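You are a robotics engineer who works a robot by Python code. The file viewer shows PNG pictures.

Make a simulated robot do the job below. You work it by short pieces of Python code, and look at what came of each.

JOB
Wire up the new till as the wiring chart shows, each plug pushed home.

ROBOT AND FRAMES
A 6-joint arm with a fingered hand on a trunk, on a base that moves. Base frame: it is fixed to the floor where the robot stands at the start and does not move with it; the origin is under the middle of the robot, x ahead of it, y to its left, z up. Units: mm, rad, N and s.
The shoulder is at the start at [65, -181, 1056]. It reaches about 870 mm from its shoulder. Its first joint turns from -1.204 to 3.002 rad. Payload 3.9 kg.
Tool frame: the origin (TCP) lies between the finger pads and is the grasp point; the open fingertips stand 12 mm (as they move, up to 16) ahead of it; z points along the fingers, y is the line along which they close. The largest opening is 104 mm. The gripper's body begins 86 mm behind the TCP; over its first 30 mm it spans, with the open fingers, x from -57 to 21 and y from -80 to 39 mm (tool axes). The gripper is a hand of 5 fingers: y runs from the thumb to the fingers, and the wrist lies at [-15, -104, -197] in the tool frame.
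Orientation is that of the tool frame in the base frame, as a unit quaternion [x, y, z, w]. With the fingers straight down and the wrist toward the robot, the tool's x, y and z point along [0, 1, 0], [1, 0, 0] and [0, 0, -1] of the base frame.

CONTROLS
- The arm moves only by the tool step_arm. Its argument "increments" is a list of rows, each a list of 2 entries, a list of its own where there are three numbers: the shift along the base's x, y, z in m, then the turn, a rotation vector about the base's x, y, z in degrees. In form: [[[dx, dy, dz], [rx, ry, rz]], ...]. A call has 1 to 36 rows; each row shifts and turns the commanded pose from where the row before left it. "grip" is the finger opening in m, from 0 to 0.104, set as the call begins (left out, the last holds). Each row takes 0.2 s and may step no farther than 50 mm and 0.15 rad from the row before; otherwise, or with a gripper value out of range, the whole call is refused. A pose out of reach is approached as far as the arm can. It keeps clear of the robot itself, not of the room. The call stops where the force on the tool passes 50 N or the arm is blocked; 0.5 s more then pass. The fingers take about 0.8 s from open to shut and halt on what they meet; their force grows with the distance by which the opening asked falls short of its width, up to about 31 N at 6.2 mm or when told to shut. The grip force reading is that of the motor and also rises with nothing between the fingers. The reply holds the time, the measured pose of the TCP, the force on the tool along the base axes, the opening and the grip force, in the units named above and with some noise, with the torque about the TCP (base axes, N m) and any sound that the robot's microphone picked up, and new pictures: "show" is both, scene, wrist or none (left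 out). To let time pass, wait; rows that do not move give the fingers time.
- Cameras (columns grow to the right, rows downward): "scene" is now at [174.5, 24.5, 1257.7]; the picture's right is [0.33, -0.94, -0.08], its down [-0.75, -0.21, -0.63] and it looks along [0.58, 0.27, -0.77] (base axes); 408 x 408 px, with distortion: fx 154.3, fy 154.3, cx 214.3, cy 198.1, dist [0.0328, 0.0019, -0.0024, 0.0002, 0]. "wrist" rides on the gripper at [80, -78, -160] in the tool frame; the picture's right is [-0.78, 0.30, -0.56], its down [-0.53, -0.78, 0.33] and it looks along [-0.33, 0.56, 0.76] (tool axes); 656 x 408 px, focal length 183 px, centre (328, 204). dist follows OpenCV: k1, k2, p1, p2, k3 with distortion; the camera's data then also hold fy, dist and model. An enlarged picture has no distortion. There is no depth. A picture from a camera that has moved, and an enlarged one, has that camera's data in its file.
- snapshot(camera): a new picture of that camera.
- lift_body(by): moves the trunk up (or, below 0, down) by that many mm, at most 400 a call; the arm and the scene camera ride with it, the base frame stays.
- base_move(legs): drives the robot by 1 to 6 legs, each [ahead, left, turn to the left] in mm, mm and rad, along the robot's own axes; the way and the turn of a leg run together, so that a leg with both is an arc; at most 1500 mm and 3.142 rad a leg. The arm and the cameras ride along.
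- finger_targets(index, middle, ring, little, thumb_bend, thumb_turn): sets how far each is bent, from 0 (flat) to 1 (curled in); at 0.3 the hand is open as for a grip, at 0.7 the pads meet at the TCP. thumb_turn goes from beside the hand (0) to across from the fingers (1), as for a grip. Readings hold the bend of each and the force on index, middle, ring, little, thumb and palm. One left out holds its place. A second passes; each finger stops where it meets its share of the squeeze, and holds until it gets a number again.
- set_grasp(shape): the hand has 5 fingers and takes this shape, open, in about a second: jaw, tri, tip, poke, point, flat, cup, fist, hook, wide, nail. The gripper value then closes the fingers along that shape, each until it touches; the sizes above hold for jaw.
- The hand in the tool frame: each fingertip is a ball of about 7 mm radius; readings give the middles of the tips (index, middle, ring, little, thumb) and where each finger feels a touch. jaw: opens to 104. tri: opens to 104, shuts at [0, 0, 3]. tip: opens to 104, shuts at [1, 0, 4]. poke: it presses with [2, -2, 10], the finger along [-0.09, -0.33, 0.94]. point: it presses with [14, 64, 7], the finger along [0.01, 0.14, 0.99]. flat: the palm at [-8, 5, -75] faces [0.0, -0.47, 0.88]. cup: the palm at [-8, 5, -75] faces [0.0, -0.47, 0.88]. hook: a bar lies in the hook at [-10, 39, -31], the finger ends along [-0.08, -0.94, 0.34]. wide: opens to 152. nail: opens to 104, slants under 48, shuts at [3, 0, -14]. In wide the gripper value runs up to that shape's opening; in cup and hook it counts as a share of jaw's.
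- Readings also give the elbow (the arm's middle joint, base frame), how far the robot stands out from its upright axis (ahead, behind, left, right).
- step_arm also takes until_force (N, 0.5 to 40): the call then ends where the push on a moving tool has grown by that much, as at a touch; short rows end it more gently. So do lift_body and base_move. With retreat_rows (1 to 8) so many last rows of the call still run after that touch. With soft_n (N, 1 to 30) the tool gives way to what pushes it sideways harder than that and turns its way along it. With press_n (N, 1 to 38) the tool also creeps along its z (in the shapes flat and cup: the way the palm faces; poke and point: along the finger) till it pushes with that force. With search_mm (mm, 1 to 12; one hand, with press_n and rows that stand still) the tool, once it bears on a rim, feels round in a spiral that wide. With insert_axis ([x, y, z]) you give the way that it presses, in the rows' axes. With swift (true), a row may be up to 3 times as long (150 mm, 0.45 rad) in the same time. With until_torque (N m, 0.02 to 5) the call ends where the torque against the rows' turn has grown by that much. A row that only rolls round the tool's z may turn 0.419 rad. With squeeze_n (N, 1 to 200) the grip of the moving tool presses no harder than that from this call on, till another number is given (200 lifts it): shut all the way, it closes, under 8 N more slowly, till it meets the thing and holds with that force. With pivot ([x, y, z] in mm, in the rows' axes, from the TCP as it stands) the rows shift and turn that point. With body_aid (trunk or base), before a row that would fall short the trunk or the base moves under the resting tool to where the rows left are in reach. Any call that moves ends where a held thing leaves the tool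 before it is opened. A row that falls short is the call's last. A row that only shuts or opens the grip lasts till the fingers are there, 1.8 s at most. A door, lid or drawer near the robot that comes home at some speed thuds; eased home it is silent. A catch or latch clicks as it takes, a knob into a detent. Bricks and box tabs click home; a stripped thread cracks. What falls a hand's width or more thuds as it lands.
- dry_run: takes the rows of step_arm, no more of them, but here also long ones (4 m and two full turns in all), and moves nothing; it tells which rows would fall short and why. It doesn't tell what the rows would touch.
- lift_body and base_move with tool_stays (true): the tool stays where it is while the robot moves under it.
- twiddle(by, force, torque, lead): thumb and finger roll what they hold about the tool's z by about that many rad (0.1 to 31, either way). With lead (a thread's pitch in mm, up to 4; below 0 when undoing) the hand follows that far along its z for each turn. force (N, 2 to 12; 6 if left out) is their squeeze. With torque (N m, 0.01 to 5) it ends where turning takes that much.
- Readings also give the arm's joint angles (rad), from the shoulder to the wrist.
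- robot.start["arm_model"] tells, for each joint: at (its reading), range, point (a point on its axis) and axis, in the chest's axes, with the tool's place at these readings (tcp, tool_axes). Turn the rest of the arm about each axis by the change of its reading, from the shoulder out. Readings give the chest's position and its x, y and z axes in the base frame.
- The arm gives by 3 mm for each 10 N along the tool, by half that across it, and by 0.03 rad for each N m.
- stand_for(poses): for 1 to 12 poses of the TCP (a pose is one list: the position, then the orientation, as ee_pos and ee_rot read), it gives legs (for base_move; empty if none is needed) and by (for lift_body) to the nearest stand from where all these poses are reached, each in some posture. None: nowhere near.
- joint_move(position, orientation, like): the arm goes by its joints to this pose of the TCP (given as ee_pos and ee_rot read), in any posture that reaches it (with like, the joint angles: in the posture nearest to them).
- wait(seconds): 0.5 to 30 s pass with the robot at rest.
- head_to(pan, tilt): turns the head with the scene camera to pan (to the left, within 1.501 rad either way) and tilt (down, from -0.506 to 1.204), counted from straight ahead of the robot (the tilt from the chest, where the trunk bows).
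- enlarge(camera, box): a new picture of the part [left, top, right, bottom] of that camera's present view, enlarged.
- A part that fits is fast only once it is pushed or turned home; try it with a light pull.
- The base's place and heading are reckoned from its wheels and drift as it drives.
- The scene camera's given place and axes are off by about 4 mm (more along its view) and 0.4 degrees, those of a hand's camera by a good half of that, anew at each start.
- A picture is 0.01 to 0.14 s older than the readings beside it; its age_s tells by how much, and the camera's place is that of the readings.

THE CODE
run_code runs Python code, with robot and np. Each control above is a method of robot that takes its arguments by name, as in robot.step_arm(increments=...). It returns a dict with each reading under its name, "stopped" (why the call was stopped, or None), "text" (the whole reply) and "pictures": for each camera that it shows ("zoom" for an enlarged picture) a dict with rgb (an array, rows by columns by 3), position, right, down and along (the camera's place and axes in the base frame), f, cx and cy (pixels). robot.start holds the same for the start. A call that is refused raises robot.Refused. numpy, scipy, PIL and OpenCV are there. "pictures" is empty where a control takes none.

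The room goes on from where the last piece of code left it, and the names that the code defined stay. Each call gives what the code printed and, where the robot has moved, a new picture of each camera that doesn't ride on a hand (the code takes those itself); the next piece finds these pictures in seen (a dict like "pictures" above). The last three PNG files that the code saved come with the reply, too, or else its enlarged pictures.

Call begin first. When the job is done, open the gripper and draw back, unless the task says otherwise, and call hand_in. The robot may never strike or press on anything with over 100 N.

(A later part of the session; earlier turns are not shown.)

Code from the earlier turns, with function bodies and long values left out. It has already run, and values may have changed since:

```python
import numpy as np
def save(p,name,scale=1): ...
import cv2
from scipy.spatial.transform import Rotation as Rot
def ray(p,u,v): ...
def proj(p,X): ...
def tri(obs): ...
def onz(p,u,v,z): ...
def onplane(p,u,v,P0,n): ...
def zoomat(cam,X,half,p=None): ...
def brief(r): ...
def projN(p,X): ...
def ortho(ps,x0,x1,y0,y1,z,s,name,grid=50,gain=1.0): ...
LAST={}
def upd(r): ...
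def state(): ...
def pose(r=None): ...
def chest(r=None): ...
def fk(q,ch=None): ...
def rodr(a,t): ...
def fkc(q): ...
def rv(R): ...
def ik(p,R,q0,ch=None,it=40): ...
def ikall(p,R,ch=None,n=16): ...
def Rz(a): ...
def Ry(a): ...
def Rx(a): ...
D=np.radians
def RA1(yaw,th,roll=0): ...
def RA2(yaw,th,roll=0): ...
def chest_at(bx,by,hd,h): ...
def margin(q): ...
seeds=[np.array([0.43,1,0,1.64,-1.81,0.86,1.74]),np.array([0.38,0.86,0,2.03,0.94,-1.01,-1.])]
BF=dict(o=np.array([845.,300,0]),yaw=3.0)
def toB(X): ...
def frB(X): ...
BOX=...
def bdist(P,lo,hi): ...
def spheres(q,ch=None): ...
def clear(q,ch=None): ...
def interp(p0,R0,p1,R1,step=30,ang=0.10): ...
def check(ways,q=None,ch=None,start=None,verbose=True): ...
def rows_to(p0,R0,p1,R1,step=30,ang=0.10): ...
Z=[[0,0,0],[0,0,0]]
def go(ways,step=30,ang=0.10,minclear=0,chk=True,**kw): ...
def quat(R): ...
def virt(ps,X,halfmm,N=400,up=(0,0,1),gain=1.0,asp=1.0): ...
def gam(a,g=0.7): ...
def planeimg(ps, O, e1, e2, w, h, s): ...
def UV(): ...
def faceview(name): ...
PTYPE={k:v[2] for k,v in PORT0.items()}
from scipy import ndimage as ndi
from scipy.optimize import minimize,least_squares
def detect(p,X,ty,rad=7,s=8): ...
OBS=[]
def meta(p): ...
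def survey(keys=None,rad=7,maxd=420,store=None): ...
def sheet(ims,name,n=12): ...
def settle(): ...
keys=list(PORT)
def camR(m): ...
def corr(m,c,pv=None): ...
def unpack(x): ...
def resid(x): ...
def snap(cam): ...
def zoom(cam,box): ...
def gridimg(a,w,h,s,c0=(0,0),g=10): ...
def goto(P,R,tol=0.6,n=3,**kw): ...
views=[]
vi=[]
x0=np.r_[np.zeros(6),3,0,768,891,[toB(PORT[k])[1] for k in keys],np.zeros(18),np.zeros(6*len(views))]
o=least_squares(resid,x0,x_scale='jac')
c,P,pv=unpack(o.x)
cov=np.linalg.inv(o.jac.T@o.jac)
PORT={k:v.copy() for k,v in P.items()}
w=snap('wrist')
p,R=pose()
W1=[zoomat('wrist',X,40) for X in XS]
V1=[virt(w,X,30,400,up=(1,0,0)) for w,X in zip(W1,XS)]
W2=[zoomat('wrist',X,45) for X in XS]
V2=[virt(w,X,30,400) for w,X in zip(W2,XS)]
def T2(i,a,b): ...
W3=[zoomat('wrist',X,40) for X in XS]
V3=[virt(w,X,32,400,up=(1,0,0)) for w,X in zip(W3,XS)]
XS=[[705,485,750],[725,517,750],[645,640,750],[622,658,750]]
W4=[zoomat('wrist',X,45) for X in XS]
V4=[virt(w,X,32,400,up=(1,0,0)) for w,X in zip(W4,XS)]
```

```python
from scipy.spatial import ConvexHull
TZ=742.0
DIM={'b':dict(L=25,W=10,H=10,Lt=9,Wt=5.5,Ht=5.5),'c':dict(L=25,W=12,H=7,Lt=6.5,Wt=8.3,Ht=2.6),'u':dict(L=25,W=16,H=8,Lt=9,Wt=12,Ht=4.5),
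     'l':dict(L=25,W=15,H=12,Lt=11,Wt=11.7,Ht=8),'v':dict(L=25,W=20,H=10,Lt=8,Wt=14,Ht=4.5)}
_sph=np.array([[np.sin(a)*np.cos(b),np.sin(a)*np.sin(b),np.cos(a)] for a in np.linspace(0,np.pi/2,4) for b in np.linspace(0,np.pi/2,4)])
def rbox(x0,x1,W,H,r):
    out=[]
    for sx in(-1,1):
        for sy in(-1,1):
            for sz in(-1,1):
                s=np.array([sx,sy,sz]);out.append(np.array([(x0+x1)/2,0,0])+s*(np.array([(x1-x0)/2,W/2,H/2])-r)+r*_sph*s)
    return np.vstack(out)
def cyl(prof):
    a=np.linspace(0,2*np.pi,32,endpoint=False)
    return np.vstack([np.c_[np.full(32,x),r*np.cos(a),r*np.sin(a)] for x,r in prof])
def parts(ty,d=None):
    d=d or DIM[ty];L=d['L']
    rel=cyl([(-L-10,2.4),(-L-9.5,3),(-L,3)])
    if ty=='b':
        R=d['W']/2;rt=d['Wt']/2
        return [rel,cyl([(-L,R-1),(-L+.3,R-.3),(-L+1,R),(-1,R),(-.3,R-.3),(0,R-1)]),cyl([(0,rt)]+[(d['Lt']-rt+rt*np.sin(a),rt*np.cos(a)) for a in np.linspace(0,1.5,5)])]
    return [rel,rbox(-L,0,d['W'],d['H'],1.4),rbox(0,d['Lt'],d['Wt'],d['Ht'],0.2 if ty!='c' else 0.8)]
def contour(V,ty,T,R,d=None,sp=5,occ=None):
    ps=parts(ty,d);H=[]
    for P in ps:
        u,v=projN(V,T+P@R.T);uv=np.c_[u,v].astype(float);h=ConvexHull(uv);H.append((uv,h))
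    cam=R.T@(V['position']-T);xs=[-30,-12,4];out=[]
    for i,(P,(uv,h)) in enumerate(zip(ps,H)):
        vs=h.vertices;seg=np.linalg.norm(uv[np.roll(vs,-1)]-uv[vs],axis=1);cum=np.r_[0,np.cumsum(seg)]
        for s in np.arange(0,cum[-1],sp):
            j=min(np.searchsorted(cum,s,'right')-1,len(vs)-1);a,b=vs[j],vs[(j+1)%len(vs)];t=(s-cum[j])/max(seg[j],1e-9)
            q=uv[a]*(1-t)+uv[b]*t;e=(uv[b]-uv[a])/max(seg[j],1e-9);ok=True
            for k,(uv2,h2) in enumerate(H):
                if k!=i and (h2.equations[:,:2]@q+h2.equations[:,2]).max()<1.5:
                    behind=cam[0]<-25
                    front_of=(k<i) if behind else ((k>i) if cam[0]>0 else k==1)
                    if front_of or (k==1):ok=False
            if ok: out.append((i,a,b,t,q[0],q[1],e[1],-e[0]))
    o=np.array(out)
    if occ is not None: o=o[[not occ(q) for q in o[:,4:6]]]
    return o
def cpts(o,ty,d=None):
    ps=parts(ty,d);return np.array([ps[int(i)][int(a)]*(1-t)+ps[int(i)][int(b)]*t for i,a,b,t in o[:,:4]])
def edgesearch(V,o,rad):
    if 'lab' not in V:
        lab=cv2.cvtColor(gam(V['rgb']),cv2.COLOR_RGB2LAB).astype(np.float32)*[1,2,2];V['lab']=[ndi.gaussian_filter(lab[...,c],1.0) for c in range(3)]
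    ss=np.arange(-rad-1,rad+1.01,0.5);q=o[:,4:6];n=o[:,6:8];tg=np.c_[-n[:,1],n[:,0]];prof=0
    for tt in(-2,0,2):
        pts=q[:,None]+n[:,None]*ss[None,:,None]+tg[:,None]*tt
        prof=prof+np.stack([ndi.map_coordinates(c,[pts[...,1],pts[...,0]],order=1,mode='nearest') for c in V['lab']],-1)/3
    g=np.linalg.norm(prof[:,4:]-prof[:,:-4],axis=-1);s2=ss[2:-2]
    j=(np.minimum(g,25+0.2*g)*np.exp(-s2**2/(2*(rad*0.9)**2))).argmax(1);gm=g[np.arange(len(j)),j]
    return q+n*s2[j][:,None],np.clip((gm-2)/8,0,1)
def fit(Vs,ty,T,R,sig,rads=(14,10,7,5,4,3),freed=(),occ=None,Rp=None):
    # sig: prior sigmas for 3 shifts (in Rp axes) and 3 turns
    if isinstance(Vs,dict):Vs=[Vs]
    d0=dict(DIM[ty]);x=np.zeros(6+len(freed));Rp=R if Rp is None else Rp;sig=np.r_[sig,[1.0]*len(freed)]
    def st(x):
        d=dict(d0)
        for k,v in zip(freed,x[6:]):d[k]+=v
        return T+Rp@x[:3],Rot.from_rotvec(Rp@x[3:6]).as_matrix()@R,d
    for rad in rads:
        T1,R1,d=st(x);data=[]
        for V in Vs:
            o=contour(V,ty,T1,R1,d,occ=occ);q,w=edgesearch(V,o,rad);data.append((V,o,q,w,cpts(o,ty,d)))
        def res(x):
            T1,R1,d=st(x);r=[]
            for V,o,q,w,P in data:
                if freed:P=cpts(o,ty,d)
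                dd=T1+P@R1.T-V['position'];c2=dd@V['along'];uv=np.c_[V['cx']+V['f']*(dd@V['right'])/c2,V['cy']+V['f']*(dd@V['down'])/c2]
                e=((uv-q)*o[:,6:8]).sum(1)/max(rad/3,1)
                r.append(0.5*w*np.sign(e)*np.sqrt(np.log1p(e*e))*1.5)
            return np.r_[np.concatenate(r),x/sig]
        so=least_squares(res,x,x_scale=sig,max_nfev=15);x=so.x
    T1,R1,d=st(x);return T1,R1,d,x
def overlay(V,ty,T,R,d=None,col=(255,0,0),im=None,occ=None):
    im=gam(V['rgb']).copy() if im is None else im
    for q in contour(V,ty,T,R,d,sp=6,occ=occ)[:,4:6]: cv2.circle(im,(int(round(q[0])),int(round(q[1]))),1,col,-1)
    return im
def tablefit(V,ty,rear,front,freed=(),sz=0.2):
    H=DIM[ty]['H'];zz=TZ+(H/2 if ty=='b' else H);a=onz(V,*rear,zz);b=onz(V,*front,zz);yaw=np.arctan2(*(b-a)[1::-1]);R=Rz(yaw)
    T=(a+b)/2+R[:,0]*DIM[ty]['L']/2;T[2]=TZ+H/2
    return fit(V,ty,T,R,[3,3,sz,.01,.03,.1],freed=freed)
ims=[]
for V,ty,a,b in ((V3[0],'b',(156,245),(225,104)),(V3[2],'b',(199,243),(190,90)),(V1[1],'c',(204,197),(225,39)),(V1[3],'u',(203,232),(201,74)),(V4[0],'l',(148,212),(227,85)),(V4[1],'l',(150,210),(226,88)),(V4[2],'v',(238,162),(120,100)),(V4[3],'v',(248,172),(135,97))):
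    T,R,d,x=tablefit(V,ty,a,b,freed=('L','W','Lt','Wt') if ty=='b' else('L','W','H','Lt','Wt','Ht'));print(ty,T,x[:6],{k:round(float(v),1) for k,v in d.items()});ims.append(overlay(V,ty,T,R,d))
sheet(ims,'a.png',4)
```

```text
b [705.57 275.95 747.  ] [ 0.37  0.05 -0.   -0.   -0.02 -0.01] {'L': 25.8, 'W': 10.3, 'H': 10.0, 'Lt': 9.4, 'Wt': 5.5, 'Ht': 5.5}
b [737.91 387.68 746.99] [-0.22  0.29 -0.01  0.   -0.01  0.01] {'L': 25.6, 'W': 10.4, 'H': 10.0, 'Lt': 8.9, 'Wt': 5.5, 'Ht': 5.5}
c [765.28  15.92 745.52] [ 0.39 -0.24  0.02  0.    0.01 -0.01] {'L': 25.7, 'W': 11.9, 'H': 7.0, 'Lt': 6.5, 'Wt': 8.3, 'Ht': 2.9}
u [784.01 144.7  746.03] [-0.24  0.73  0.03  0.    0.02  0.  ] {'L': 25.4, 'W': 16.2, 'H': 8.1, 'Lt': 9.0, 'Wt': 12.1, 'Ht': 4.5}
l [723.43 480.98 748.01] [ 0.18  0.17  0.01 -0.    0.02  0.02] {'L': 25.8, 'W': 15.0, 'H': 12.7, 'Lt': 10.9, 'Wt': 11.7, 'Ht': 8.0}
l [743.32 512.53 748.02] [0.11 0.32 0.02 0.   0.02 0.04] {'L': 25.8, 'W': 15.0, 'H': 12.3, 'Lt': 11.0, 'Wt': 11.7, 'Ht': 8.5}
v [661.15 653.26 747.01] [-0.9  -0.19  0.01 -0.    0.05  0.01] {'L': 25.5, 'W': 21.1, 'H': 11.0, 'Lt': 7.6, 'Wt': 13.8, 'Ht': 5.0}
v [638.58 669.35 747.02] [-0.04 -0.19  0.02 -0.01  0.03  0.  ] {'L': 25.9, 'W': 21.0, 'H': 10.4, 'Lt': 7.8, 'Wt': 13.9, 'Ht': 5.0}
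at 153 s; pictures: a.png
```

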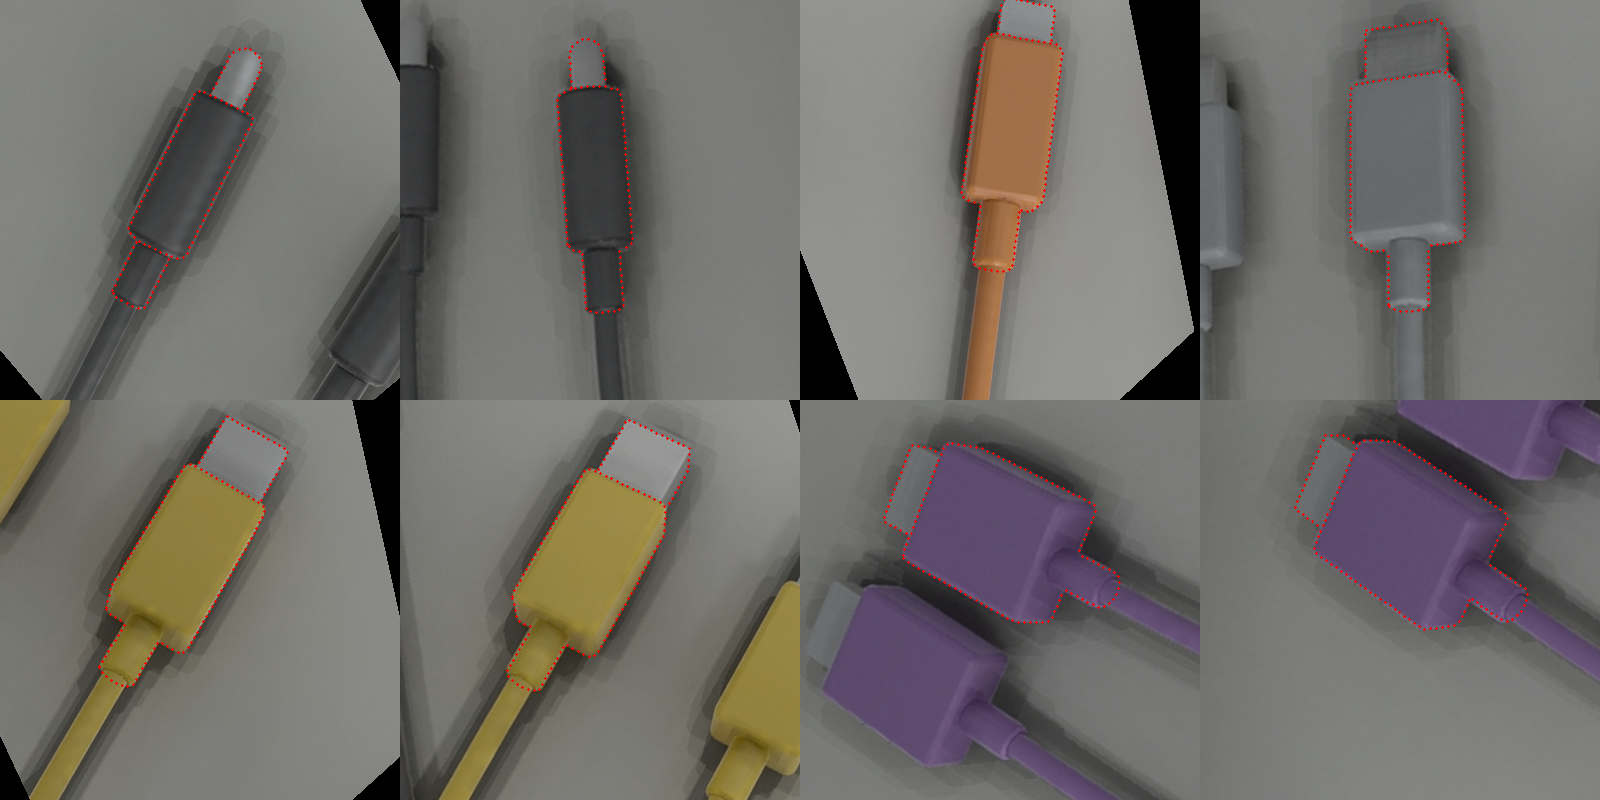

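```python
DIM['b'].update(L=25.8,W=10.3,H=10.3,Lt=9.2);DIM['c'].update(L=25.8,Ht=2.8);DIM['u'].update(L=25.6);DIM['l'].update(L=25.8,H=12.5);DIM['v'].update(L=25.8,W=21,H=10.5,Lt=7.8,Ht=4.8)
BOX['table'][1][2]=742
for k in ('lower','shelf','upper'):BOX[k][0][0]=0 if k!='shelf' else -3
BALL=np.array([0.4,0,3.5])
def yawof(R): return np.degrees(np.arctan2(R[1,0],R[0,0]))
def grasp_pose(T,Rp,th=45,back=16,h=7.5,RA=RA2):
    yaw=yawof(Rp);R=RA(yaw,th);c=T-Rp[:,0]*back;c=np.array([c[0],c[1],TZ+h]);return c-R@BALL,R
def lookplug(ty,T,R,half=28,N=500,box=40):
    X=T-R[:,0]*13;return virt(zoomat('wrist',X,box),X,half,N)
PL={}
T,R,_,_=tablefit(V3[0],'b',(156,245),(225,104));PL['K3a']=(T,R)
T,R,_,_=tablefit(V3[1],'b',(150,245),(233,107));PL['K3b']=(T,R)
T,R=PL['K3a'];print(T,yawof(R))
pg,Rg=grasp_pose(T,R)
check([([740,450,860],RA2(3,30)),(pg+[0,0,60],Rg),(pg,Rg)])
upd(robot.step_arm(increments=[Z],grip=0.024))
go([([740,450,860],RA2(3,30)),(pg+[0,0,60],Rg)]);r=goto(pg+[0,0,22],Rg);brief(r);print(pg)
V=lookplug('b',T,R);T2_,R2_,_,x=fit(V,'b',T,R,[2,2,.2,.01,.02,.05]);print(x)
sheet([overlay(V,'b',T,R),overlay(V,'b',T2_,R2_)],'a.png')
```

```text
[705.58 275.93 747.15] -26.83662904006315
check: clear (16.0, 'hand8', 'table') margin 0.22 q6 0.80 q [ 0.03  0.01  0.    1.81 -0.12 -0.8  -0.87]
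t 160.7 pos [690.6, 284.3, 775.3] rot [0.216, 0.898, -0.089, 0.372] F [-0.1, 0.0, 1.2] T [0.01, 0.0, -0.02] gap 25.3 gf 0.1 ff [0.0, 0.0, 0.1, 0.0, 0.0, 0.0] stop None
[689.35 284.14 752.26]
[-0.53 -1.03  0.19  0.    0.02  0.  ]
at 161 s; pictures: scene, a.png
```

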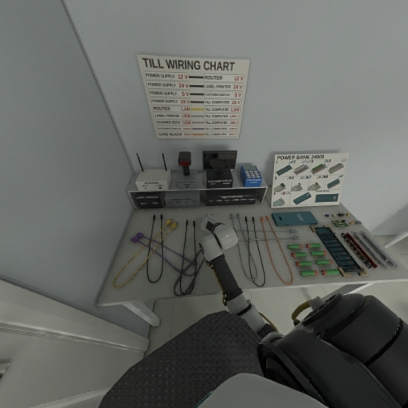

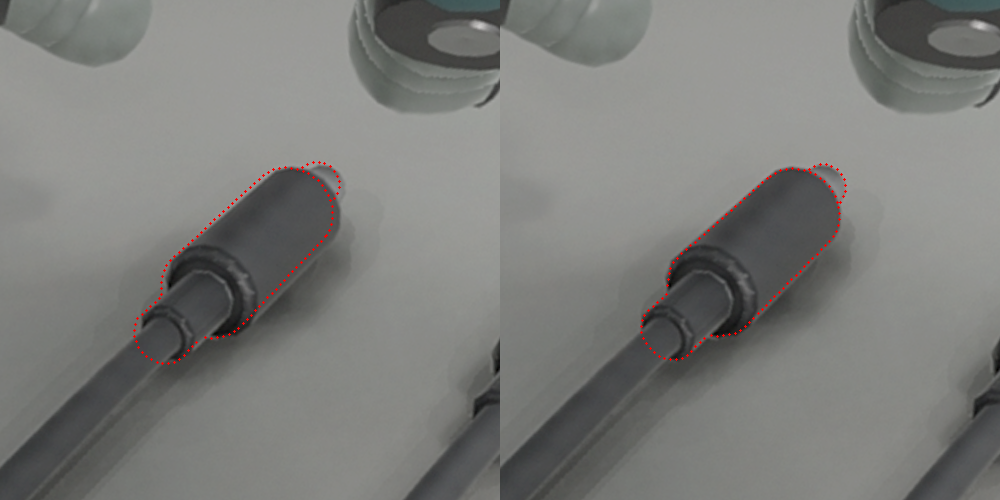

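```python
def shift(v,n=1,**kw):
    rows=[[(np.asarray(v,float)/n/1000).tolist(),[0,0,0]]]*n+[Z]*kw.pop('hold',0)
    return upd(robot.step_arm(increments=rows,**kw))
def tips(r=None):
    r=r or LAST;return np.array(r['fingertips'])[[0,4]]
T,R=T2_,R2_;pg,Rg=grasp_pose(T,R)
r=goto(pg+[0,0,8],Rg);brief(r)
r=shift([0,0,-12],12,until_force=1.5);brief(r);print(r.get('touch'))
Va=lookplug('b',T,R)
r=upd(robot.step_arm(increments=[Z]*5,grip=0.0,squeeze_n=15));brief(r);print(r['fingertips'],r.get('touch'))
Vb=lookplug('b',T,R)
p,Rm=pose();HT,HR=Rm.T@(T-p),Rm.T@R
r=shift([0,0,24],4,hold=2);brief(r);print(r['fingertips'],r.get('touch'))
p,Rm=pose();Vc=lookplug('b',p+Rm@HT,Rm@HR)
sheet([overlay(Va,'b',T,R),overlay(Vb,'b',T,R),overlay(Vc,'b',p+Rm@HT,Rm@HR)],'a.png')
```

```text
t 164.8 pos [687.0, 282.7, 759.2] rot [0.21, 0.898, -0.09, 0.375] F [-0.1, -0.3, -0.5] T [-0.03, 0.0, 0.01] gap 25.3 gf 0.0 ff [0.0, 0.0, 0.1, 0.0, 0.0, 0.0] stop None
t 167.6 pos [688.4, 283.6, 750.2] rot [0.21, 0.898, -0.09, 0.375] F [0.7, 1.0, -0.8] T [0.01, -0.03, 0.0] gap 25.9 gf 0.1 ff [0.0, 0.1, 0.0, 0.0, 0.0, 0.1] stop stopped in row 11: the force on the tool changed by as much as was asked; the commanded pose now lies on the row's line, as far along as the tool got
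None
t 170.1 pos [689.1, 282.8, 751.7] rot [0.211, 0.898, -0.09, 0.376] F [0.8, 1.1, 1.9] T [-0.03, 0.0, -0.04] gap 5.8 gf 14.9 ff [12.5, 0.0, 0.0, 0.0, 11.7, 0.1] stop None
[[0.1, 7.0, 4.0], [-8.5, -0.9, -58.1], [-24.7, -6.1, -65.0], [-37.2, -5.7, -70.8], [-1.2, -10.7, 2.0]] [[2.2, 3.0, 5.8], None, None, None, [1.5, -6.7, 3.8]]
t 171.5 pos [689.0, 281.8, 773.4] rot [0.211, 0.898, -0.091, 0.374] F [0.1, 0.6, -0.2] T [-0.02, -0.03, 0.01] gap 4.5 gf 7.1 ff [4.9, 0.1, 0.0, 0.1, 5.2, 0.1] stop None
[[1.0, 8.2, 4.1], [-8.9, -1.7, -59.1], [-25.0, -3.9, -65.5], [-37.5, -5.4, -71.1], [-0.1, -12.7, 2.8]] [[1.5, 2.7, 5.0], None, None, None, [2.2, -6.6, 4.9]]
at 172 s; pictures: scene, a.png
```

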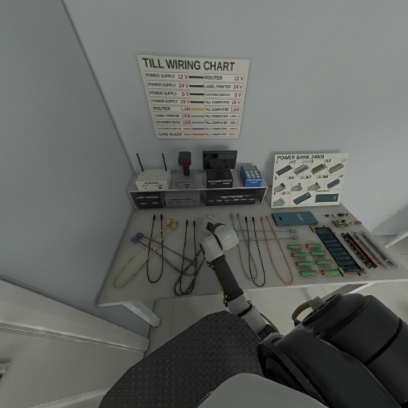

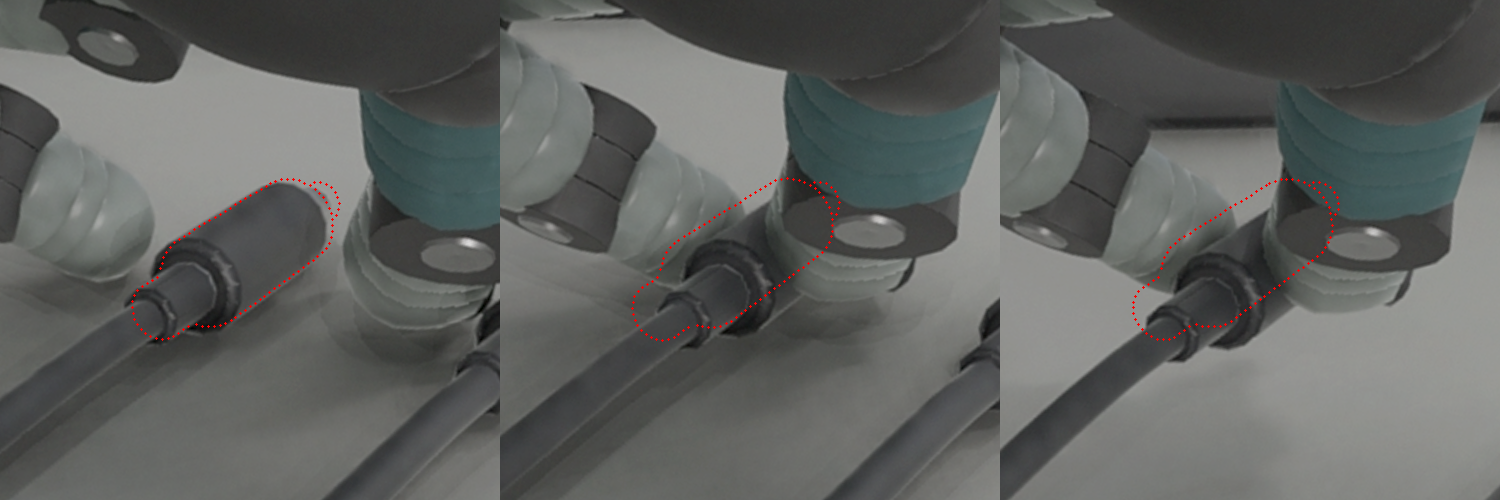

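```python
def segdist(o,d,a,b):
    ts=np.linspace(0,1,12)[:,None];P=a*(1-ts)+b*ts-o;return np.linalg.norm(P-np.outer(P@d,d),axis=1).min()
def thumbocc(V,rad=9.5):
    p,Rm=pose();t=tips()[1];a=p+Rm@(t+[0,-1.5,0]);b=p+Rm@(t+[0,-9,-45])
    return lambda q: segdist(*ray(V,*q),a,b)<rad
HELD={}
def held():
    p,Rm=pose();return p+Rm@HELD['T'],Rm@HELD['R']
def inhand(sig=(1.5,2,1.5,.05,.1,.1),rads=(22,14,10,7,5,4,3),init=None):
    state();ty=HELD['ty'];T,R=held();V=lookplug(ty,T,R,half=24,box=34);occ=thumbocc(V);L=DIM[ty]['L']
    T1,R1,_,x=fit(V,ty,T,R,list(sig),rads=rads,occ=occ)
    p,Rm=pose();HELD['T'],HELD['R']=Rm.T@(T1-p),Rm.T@R1
    c=tips().mean(0);print('in hand: pinch in plug frame',HELD['R'].T@(c-HELD['T']),'world ypr',np.degrees(Rot.from_matrix(R1).as_euler('ZYX')),'dx',x)
    return overlay(V,ty,T1,R1,occ=occ),V
HELD.update(ty='b',T=HT+[0,-2.2,0],R=HR)
im1,V=inhand()
r=upd(robot.step_arm(increments=[Z]*5,grip=0.0,squeeze_n=25));brief(r);print(r['fingertips'],r.get('touch'))
im2,V=inhand(rads=(10,7,5,4,3))
def hand_for(Tp,Rp):
    Rm=Rp@HELD['R'].T;return np.asarray(Tp)-Rm@HELD['T'],Rm
U,Vv,Zz=UV()
pa,Ra=hand_for(PORT['PS19']-U*35,Rz(D(BF['yaw'])));print(pa,Ra)
pa,Ra=pa,RA2(3,45)
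r=go([(pose()[0]+[0,0,10],pose()[1]),(pa,Ra)],step=15,ang=0.06);brief(r)
im3,V=inhand(rads=(14,10,7,5,4,3))
sheet([im1,im2,im3],'a.png')
save(snap('wrist'),'b.png',1.5)
```

```text
in hand: pinch in plug frame [-11.96   1.05   2.42] world ypr [-27.74  -0.26  -0.12] dx [-3.17 -1.53 -0.69  0.   -0.01 -0.02]
t 173.1 pos [689.1, 281.8, 773.3] rot [0.211, 0.898, -0.091, 0.374] F [-0.1, -0.7, 0.0] T [0.01, 0.0, -0.01] gap 4.7 gf 11.1 ff [8.7, 0.0, 0.0, 0.0, 9.0, 0.0] stop None
[[0.9, 7.3, 4.3], [-8.9, -1.7, -59.1], [-25.0, -3.9, -65.5], [-37.5, -5.4, -71.1], [0.4, -10.0, 1.9]] [[2.1, 2.6, 4.7], None, None, None, [2.5, -6.0, 4.3]]
in hand: pinch in plug frame [-11.37   1.87   2.7 ] world ypr [-27.78   0.03  -0.91] dx [-1.01  0.03 -0.22 -0.01  0.01 -0.  ]
[800.58 390.6  776.27] [[-0.7  -0.07  0.71]
 [-0.04  1.    0.06]
 [-0.71  0.01 -0.7 ]]
t 176.5 pos [800.4, 392.3, 780.6] rot [-0.024, 0.924, 0.011, 0.382] F [0.2, 0.1, -0.9] T [-0.03, 0.05, -0.01] gap 4.5 gf 11.0 ff [8.5, 0.1, 0.0, 0.1, 8.7, 0.1] stop None
in hand: pinch in plug frame [-13.4    1.2    1.57] world ypr [ 2.54  0.08 -1.3 ] dx [ 2.05  0.81  1.23 -0.01 -0.01  0.01]
at 178 s; pictures: scene, a.png, b.png
```

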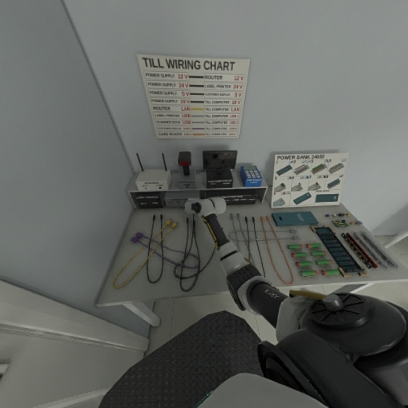

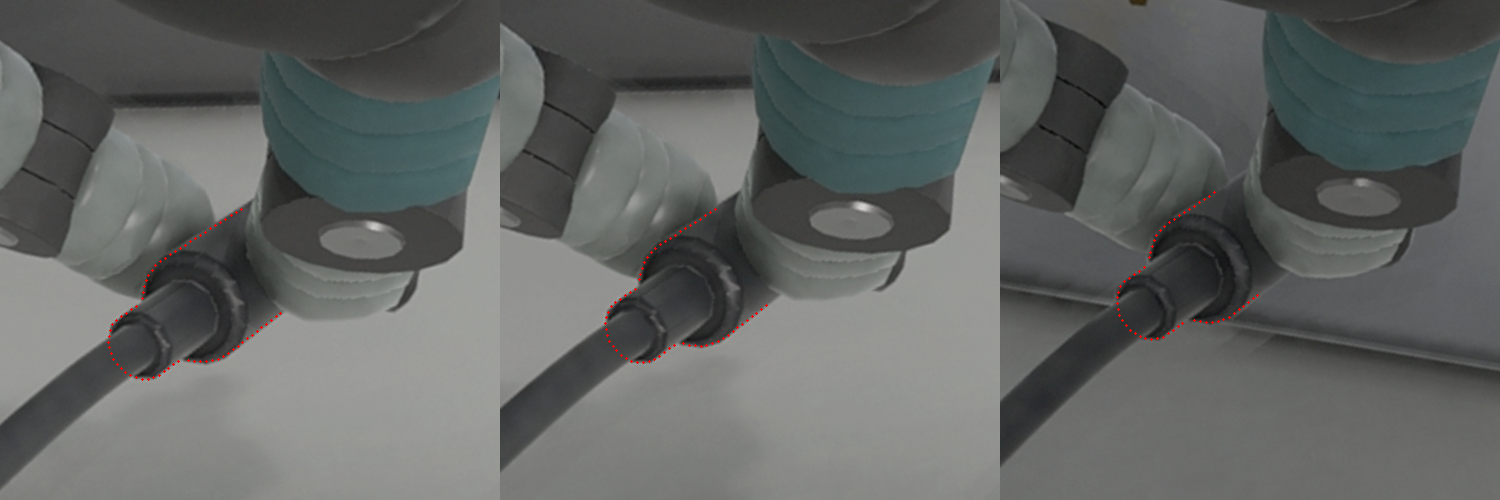

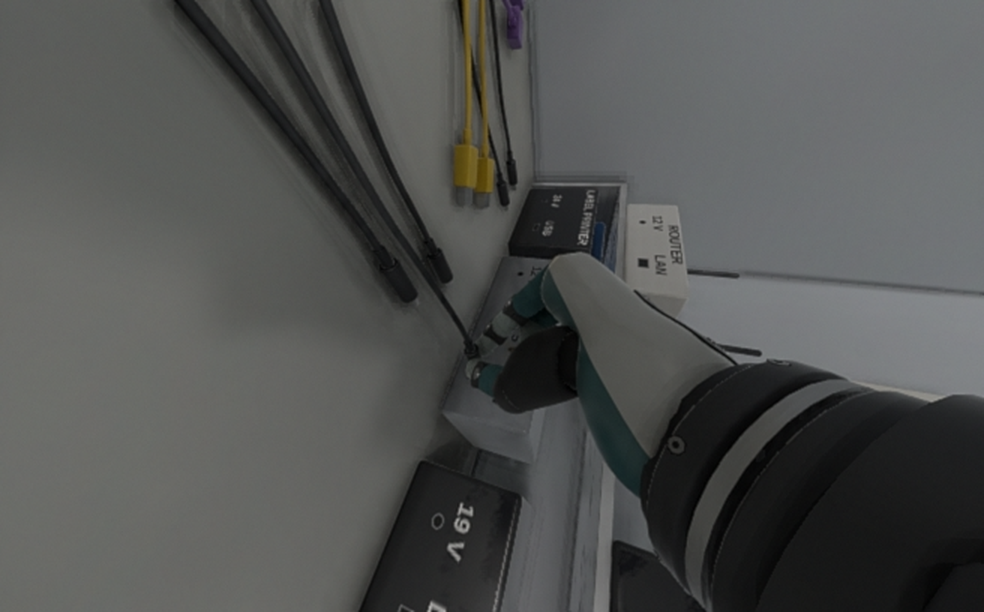

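```python
p0=pose()[0];cum=np.zeros(3)
for v in ([0,0,0],[0,0,0],[0,1,0],[0,1,0],[0,1,0],[0,-1,0],[0,-1,0],[0,-1,0],[0,0,-1],[0,0,-1],[0,0,-1],[0,0,1],[0,0,1],[2,0,0],[2,0,0],[2,0,0],[-2,0,0],[-2,0,0]):
    r=shift(v,1,hold=1);cum+=v;a=pose()[0]-p0;r=upd(robot.wait(seconds=1));print(cum,a-cum,pose()[0]-p0-cum,r['wrist_force'],r['chest position'])
```

```text
[0. 0. 0.] [ 0.  -0.1  0. ] [ 0.  -0.1  0. ] [-0.7, 0.6, -0.1] [100.1, 306.2, 1196.3]
[0. 0. 0.] [ 0.  -0.1  0. ] [ 0.  -0.1  0. ] [0.3, 0.8, 0.3] [100.1, 306.2, 1196.3]
[0. 1. 0.] [ 0.2 -0.6  0. ] [0.  0.  0.2] [0.6, -0.7, 0.2] [100.1, 306.2, 1196.3]
[0. 2. 0.] [-0.7  0.   0.8] [-0.6  0.   0.9] [0.3, -0.1, 0.4] [100.1, 306.2, 1196.3]
[0. 3. 0.] [ 0.8 -0.6  0.7] [ 0.8 -0.5  0.7] [-0.8, 0.1, 0.3] [100.1, 306.2, 1196.3]
[0. 2. 0.] [-0.7  0.3  0.6] [-0.6  0.   0.5] [-1.0, 0.2, -0.1] [100.1, 306.2, 1196.3]
[0. 1. 0.] [-0.5 -1.4 -0.4] [-0.5 -1.5 -0.4] [0.3, 0.1, 0.6] [100.1, 306.2, 1196.3]
[0. 0. 0.] [-0.4 -0.7 -0.4] [-0.3 -0.8 -0.3] [0.3, 0.5, 0.6] [100.1, 306.2, 1196.3]
[ 0.  0. -1.] [-0.9 -0.6 -0.2] [-0.9 -0.5 -0.2] [-0.2, 0.2, -0.6] [100.1, 306.2, 1196.3]
[ 0.  0. -2.] [0.7 0.  0.4] [ 0.7 -0.1  0.3] [0.0, -0.7, -0.1] [100.1, 306.2, 1196.3]
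[ 0.  0. -3.] [-0.7  1.  -0.5] [-0.7  1.1 -0.4] [-0.8, -0.6, -1.3] [100.1, 306.2, 1196.3]
[ 0.  0. -2.] [-0.4 -0.7  0. ] [-0.3 -0.7  0.1] [0.2, 0.1, 0.9] [100.1, 306.2, 1196.3]
[ 0.  0. -1.] [ 0.3  0.2 -0.3] [ 0.4  0.1 -0.2] [0.9, 0.1, 0.6] [100.1, 306.2, 1196.3]
[ 2.  0. -1.] [ 0.3 -0.4 -0.1] [ 0.4 -0.7  0. ] [0.4, 0.0, -0.2] [100.1, 306.2, 1196.3]
[ 4.  0. -1.] [-0.8 -0.6  0.1] [-0.8 -0.7  0.2] [0.2, 0.2, 0.0] [100.1, 306.2, 1196.3]
[ 6.  0. -1.] [1.  0.1 1.4] [ 0.9 -0.2  1.4] [0.5, 0.1, 0.9] [100.2, 306.2, 1196.3]
[ 4.  0. -1.] [1.  0.4 0.6] [1.1 0.6 0.7] [-0.6, -0.2, -0.1] [100.2, 306.2, 1196.3]
[ 2.  0. -1.] [ 1.3 -0.1  0.6] [1.4 0.1 0.5] [0.5, 0.4, 0.4] [100.1, 306.2, 1196.3]
at 210 s; pictures: scene
```

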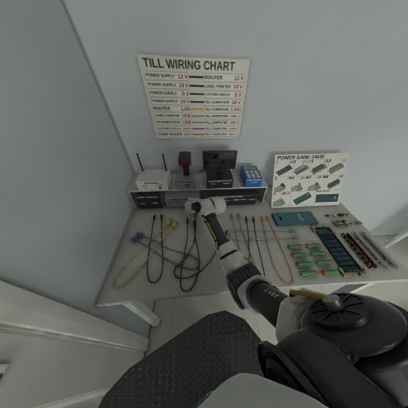

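```python
w0=snap('wrist');z0=zoomat('wrist',PORT['T19'],34,w0);u,v=proj(w0,PORT['T19']);bx=[u-34*656/408,v-34,u+34*656/408,v+34]
p0=pose()[0];cum=np.zeros(3)
for v in ([0,0,0],[0,1,0],[0,1,0],[0,1,0],[0,-1,0],[0,-1,0],[0,-1,0],[0,0,-1],[0,0,-1],[0,0,-1],[0,0,1],[0,0,1],[0,0,1]):
    r=shift(v,1,hold=2);cum+=v;z=zoom('wrist',bx)
    zz=dict(z0);zz['rgb']=z['rgb']
    a=toB(detect(zz,PORT['T19']-cum,'b')[0])-toB(PORT['T19']);b=toB(detect(z,PORT['T19'],'b')[0])-toB(PORT['T19'])
    print(cum,'read',pose()[0]-p0-cum,'seen',(-a-cum)[1:],'port by reading',b[1:])
```

```text
[0. 0. 0.] read [0. 0. 0.] seen [-0.25  0.26] port by reading [ 0.24 -0.28]
[0. 1. 0.] read [-1.3  0.4  0.2] seen [-0.06  0.2 ] port by reading [0.11 0.5 ]
[0. 2. 0.] read [-0.6 -0.7  0.1] seen [-0.33  0.36] port by reading [-0.36  0.42]
[0. 3. 0.] read [-1.1 -0.8  1.2] seen [-0.68  0.16] port by reading [ 0.03 -0.73]
[0. 2. 0.] read [-1.9  0.3  1.1] seen [-0.02 -0.11] port by reading [-0.38  0.6 ]
[0. 1. 0.] read [-2.3  0.7  0.5] seen [-0.57  0.  ] port by reading [0.26 0.88]
[0. 0. 0.] read [-0.9  0.3 -0.4] seen [-0.95  0.34] port by reading [-0.88  0.82]
[ 0.  0. -1.] read [ 0.  -0.2 -1.1] seen [-1.18 -0.38] port by reading [0.08 0.5 ]
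[ 0.  0. -2.] read [-0.2  0.6 -0.9] seen [-0.63 -0.44] port by reading [0.03 0.24]
[ 0.  0. -3.] read [ 0.   0.9 -1.2] seen [-0.36 -0.35] port by reading [-0.28 -0.43]
[ 0.  0. -2.] read [-2.  -0.1 -1.6] seen [-0.51 -0.29] port by reading [-0.17 -0.73]
[ 0.  0. -1.] read [-1.   0.7  0.2] seen [-0.31  0.72] port by reading [0.27 0.59]
[0. 0. 0.] read [-1.5  0.7 -0.3] seen [-0.76 -0.36] port by reading [ 0.59 -0.04]
at 219 s; pictures: scene, 499_zoom.png, 501_zoom.png, 503_zoom.png
```

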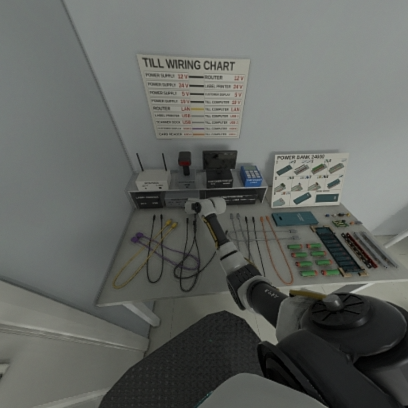

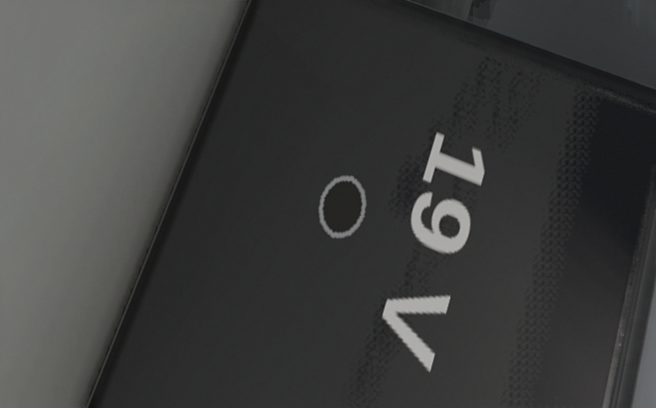

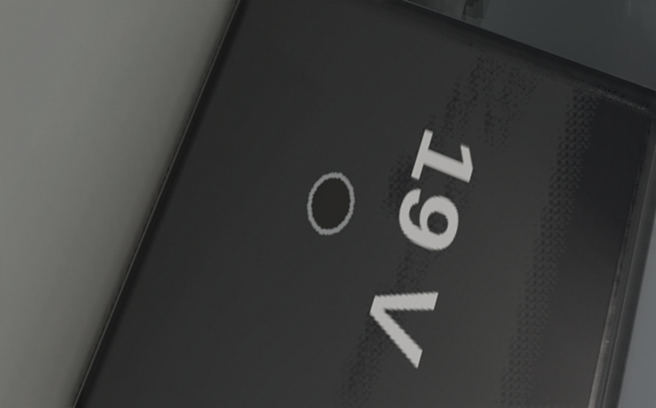

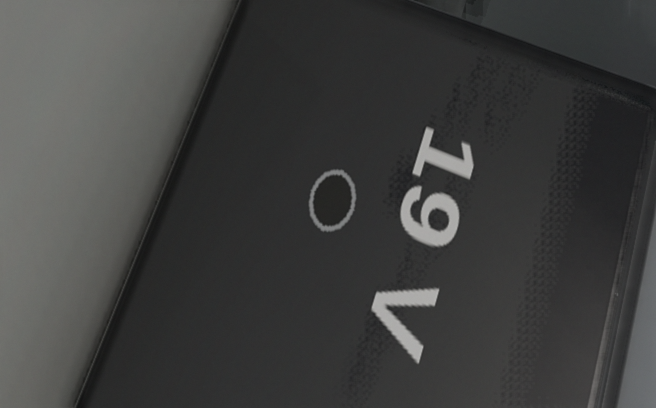

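```python
def tipw():
    T,R=held();return T+R[:,0]*DIM[HELD['ty']]['Lt']
def plug_target_R():
    T,R=held();Rb=Rz(D(BF['yaw']))
    if HELD['ty']=='b':
        a=R[:,0];w=np.cross(a,Rb[:,0]);return Rot.from_rotvec(w/max(np.linalg.norm(w),1e-9)*np.arcsin(min(1,np.linalg.norm(w)))).as_matrix()@R
    return Rb
def go_tip(X,Rp=None,**kw):
    Rp=plug_target_R() if Rp is None else Rp
    return go(hand_for(np.asarray(X)-Rp[:,0]*DIM[HELD['ty']]['Lt'],Rp),**kw)
def recenter():
    # slide the plug along the camera ray so that it sits midway between the fingertips
    c=tips().mean(0);cam=np.array([78.9,-80,-162.9]);d=HELD['T']-HELD['R'][:,0]*25-cam;d/=np.linalg.norm(d)
    y=HELD['R'][:,1];HELD['T']=HELD['T']+d*((c-HELD['T'])@y)/(d@y)
def sight(port,rad=5):
    z=zoomat('wrist',PORT[port],34);Xd,m,sy,im=detect(z,PORT[port],PTYPE[port],rad)
    print('port seen',toB(Xd)-toB(PORT[port]),'%.2f %.2f'%(m,sy));return Xd,m>0.6 and sy>0.9,im
U,Vv,Zz=UV()
go_tip(PORT['PS19']-U*7+Zz*18,minclear=-8);settle()
im1,V=inhand(rads=(10,7,5,4,3));print(toB(tipw())-toB(PORT['PS19']));recenter();print(toB(tipw())-toB(PORT['PS19']),HELD['R'].T@(tips().mean(0)-HELD['T']))
Xd,ok,im2=sight('PS19')
sheet([im1,im2],'a.png')
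save(virt(zoomat('wrist',tipw(),70),tipw(),60,600),'b.png')
```

```text
in hand: pinch in plug frame [-18.09   2.07   5.15] world ypr [10.23  3.36 -0.68] dx [0.24 0.38 1.22 0.01 0.05 0.12]
[-5.99  2.64 17.49]
[-0.13  5.44 15.23] [-24.37   0.     7.01]
port seen [-0.   -0.3  -0.96] 0.57 0.61
at 220 s; pictures: scene, a.png, b.png
```

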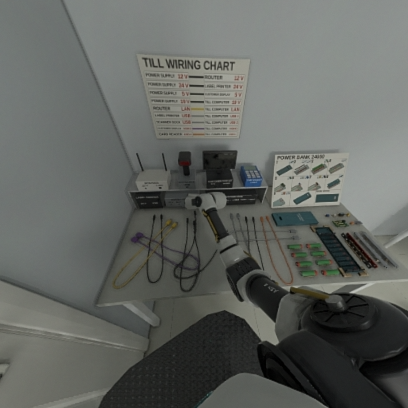

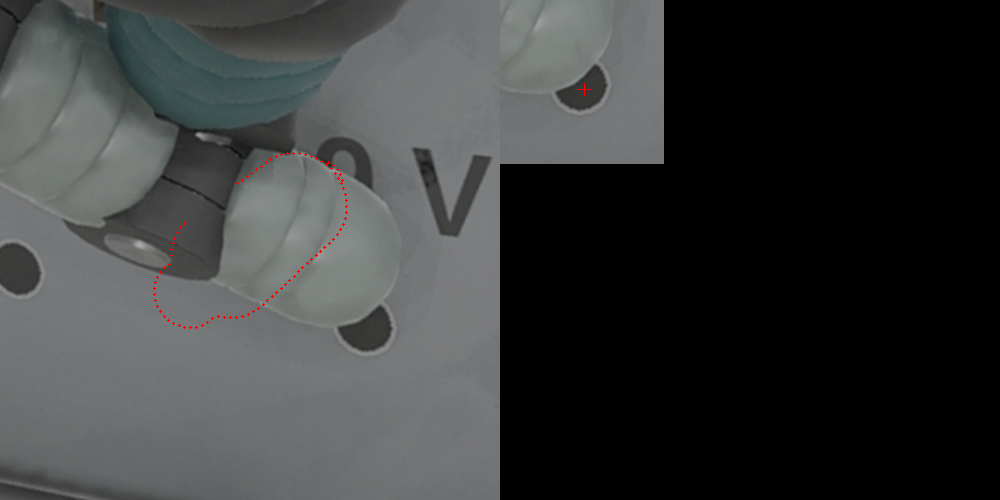

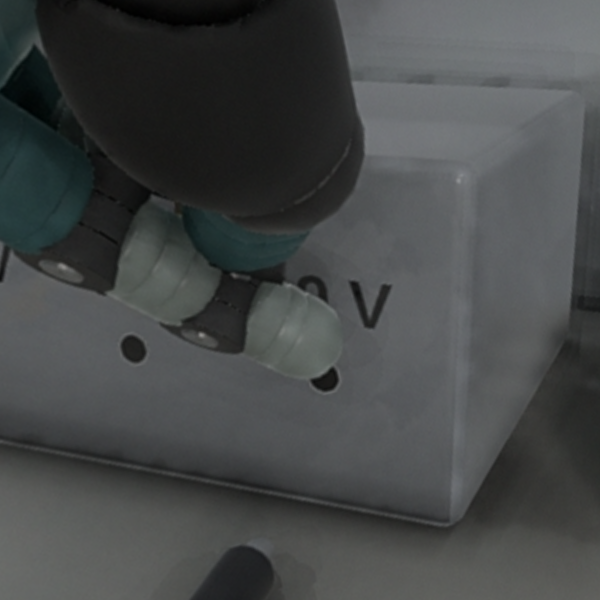

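```python
EVENTS=[]
def upd(r):
    LAST.clear();LAST.update(r)
    ex=[k for k in r if k not in KNOWN]
    if r.get('stopped') or ex:
        msg=(r['time_s'],(r.get('stopped') or '')[:110],{k:r[k] for k in ex});EVENTS.append(msg);print('  >>',*msg)
    return r
KNOWN=set(robot.start.keys())|{'touch',"joints allow a turn about the tool's z of"}|set(LAST.keys())
print(KNOWN)
shift([-40,0,30],4);upd(robot.step_arm(increments=[Z],grip=0.03))
go(([720,330,950],RA2(3,45)))
upd(robot.set_grasp(shape='nail'));r=upd(robot.step_arm(increments=[Z]*3,grip=0.012))
robot.head_to(pan=-0.6,tilt=0.5);S=snap('scene');print(S['position'])
c=S['position'];best=[]
for P in ([560,300,1220],[540,250,1250],[600,330,1200],[520,330,1150]):
    P=np.array(P,float);x=(c-P)/np.linalg.norm(c-P)
    for a in range(0,360,20):
        y=np.cross([0,0,1],x);y/=np.linalg.norm(y);R=np.array([x,y,np.cross(x,y)]).T@Rx(D(a))
        q=ik(P,R,LAST['joint angles'])
        if q is not None and margin(q)>0.05:print(P,a,q,clear(q));best.append((P,R,q))
```

```text
{'trunk travel left (down, up)', 'shape', 'mean force', 'wrist_force', 'finger forces', 'ee_rot', 'finger_gap', 'robot x, y, heading', 'fingertips', 'joint angles', 'elbow', 'bend', 'wrist_torque', 'text', "joints allow a turn about the tool's z of", 'gripper_force', 'head pan, tilt', 'touch', 'pictures', 'arm_model', 'chest position', 'ee_pos', 'chest axes', 'stands out', 'time_s', 'stopped'}
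[ 223.6  308.3 1427.2]
[ 560.  300. 1220.] 140 [ 0.56  1.48  0.    2.04  2.59 -0.93 -0.19] (294.6, 'hand11', 'scan')
[ 560.  300. 1220.] 160 [ 0.98  0.92  0.    1.92  2.13 -1.68  0.27] (279.2, 'fore', 'board')
[ 540.  250. 1250.] 160 [ 0.89  1.36  0.    2.01  2.35 -1.4   0.19] (343.9, 'hand11', 'scan')
[ 540.  250. 1250.] 320 [ 0.71 -0.24  0.    1.63 -2.32 -1.82 -2.9 ] (149.5, 'elbow', 'table')
[ 540.  250. 1250.] 340 [ 0.47 -0.23  0.    1.83 -2.39 -1.47 -2.84] (120.8, 'elbow', 'table')
[ 600.  330. 1200.] 120 [ 0.41  1.33  0.    2.    2.72 -0.7  -0.49] (235.3, 'wristback', 'board')
[ 600.  330. 1200.] 140 [ 0.77  0.98  0.    1.91  2.17 -1.29  0.01] (242.7, 'hand11', 'scan')
[ 600.  330. 1200.] 160 [ 1.06  0.68  0.    1.74  1.96 -1.87  0.17] (239.6, 'hand11', 'scan')
[ 600.  330. 1200.] 340 [ 0.49 -0.34  0.    1.53 -2.39 -1.47 -2.59] (138.3, 'elbow', 'table')
[ 520.  330. 1150.] 140 [ 0.38  1.36  0.    2.14  2.58 -0.9  -0.16] (265.1, 'wristback', 'board')
[ 520.  330. 1150.] 160 [ 0.75  0.87  0.    2.02  2.19 -1.59  0.28] (239.9, 'elbow', 'table')
at 229 s; pictures: scene
```

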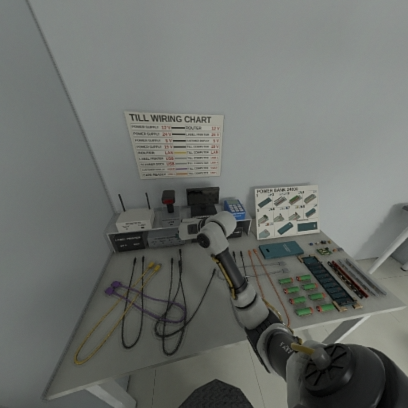

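```python
P,R,q=best[6]
go(([680,330,1100],RA2(3,45)))
r=upd(robot.joint_move(position=P.tolist(),orientation=quat(R),like=q.tolist()));brief(r)
ims=[]
for sh,g in (('nail',0.022),('nail',0.010),('tip',0.010)):
    if LAST['shape']!=sh:upd(robot.set_grasp(shape=sh))
    r=upd(robot.step_arm(increments=[Z]*3,grip=g));p,R=pose();print(r['fingertips'])
    z=zoomat('scene',p+R@[0,0,-30],34)
    ims.append(gridimg(gam(planeimg(z,p+R@[0,0,-30],-R[:,1],-R[:,2],130,110,4)),130,110,4,(0,30)))
sheet(ims,'a.png')
```

```text
t 233.4 pos [600.7, 330.2, 1199.0] rot [0.065, 0.908, 0.323, -0.261] F [-0.5, 0.5, 0.2] T [0.02, 0.0, 0.01] gap 11.9 gf 0.1 ff [0.1, 0.0, 0.1, 0.0, 0.0, 0.0] stop None
[[2.1, 18.7, -14.2], [-9.3, -3.6, -46.7], [-24.8, -6.2, -54.6], [-36.3, -7.7, -61.4], [2.6, -19.7, -15.0]]
[[3.6, 11.4, -14.4], [-9.3, -3.6, -46.7], [-24.8, -6.2, -54.6], [-36.3, -7.0, -60.3], [2.8, -11.9, -15.4]]
[[1.3, 7.9, 3.2], [-8.9, -3.7, -49.0], [-25.1, -6.6, -57.2], [-36.0, -7.1, -64.1], [-0.1, -8.8, 1.3]]
at 239 s; pictures: scene, a.png
```

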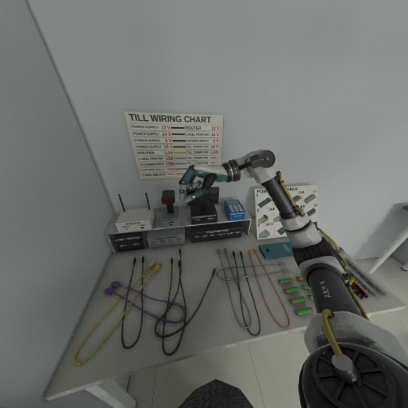

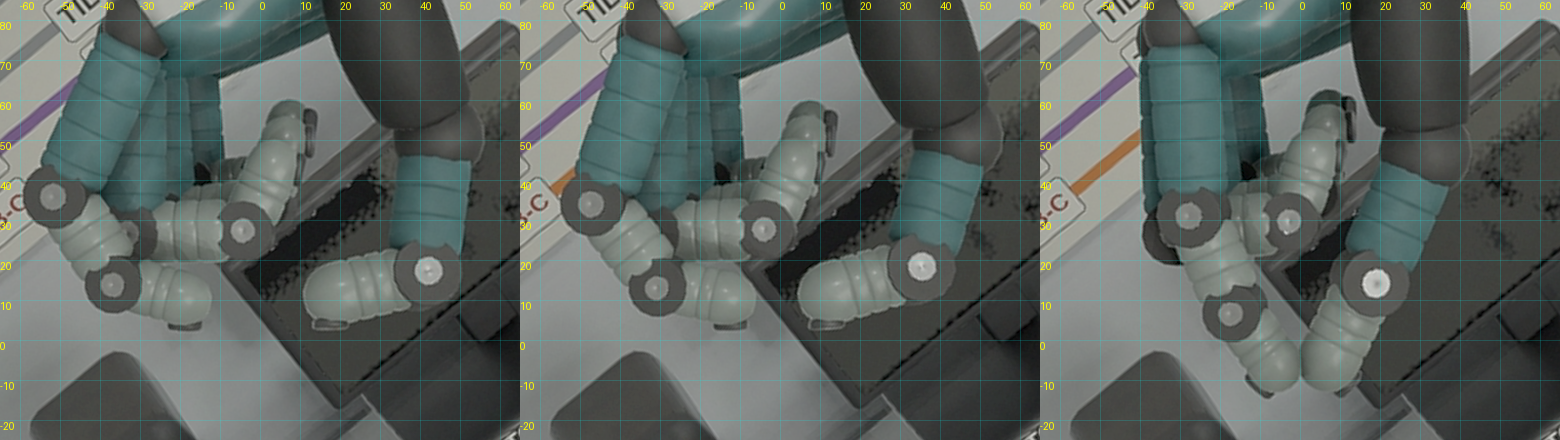

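```python
upd(robot.set_grasp(shape='nail'));upd(robot.step_arm(increments=[Z],grip=0.022))
q=ik([680,330,1100],RA2(3,45),seeds[1])
r=upd(robot.joint_move(position=[680,330,1100],orientation=quat(RA2(3,45)),like=q.tolist()))
go(([790,420,860],RA2(3,15)));settle()
def topview(x0,x1,y0,y1,name='a.png',s=4,z=None,n=110,half=60,grid=20):
    w=snap('wrist');z=z or TZ+6;tl=[]
    for x in np.linspace(x0,x1,2*int(np.ceil((x1-x0)/n))+1)[1::2]:
        for y in np.linspace(y0,y1,2*int(np.ceil((y1-y0)/n))+1)[1::2]:
            u,v=proj(w,[x,y,z])
            if 0<u<656 and 0<v<408: tl.append(zoomat('wrist',[x,y,z],half,w))
    ps=[w]+tl;ortho(ps,x0,x1,y0,y1,z,s,name,grid=grid,gain=1.5);return ps
ps=topview(620,860,200,480)
```

```text
at 249 s; pictures: scene, a.png
```

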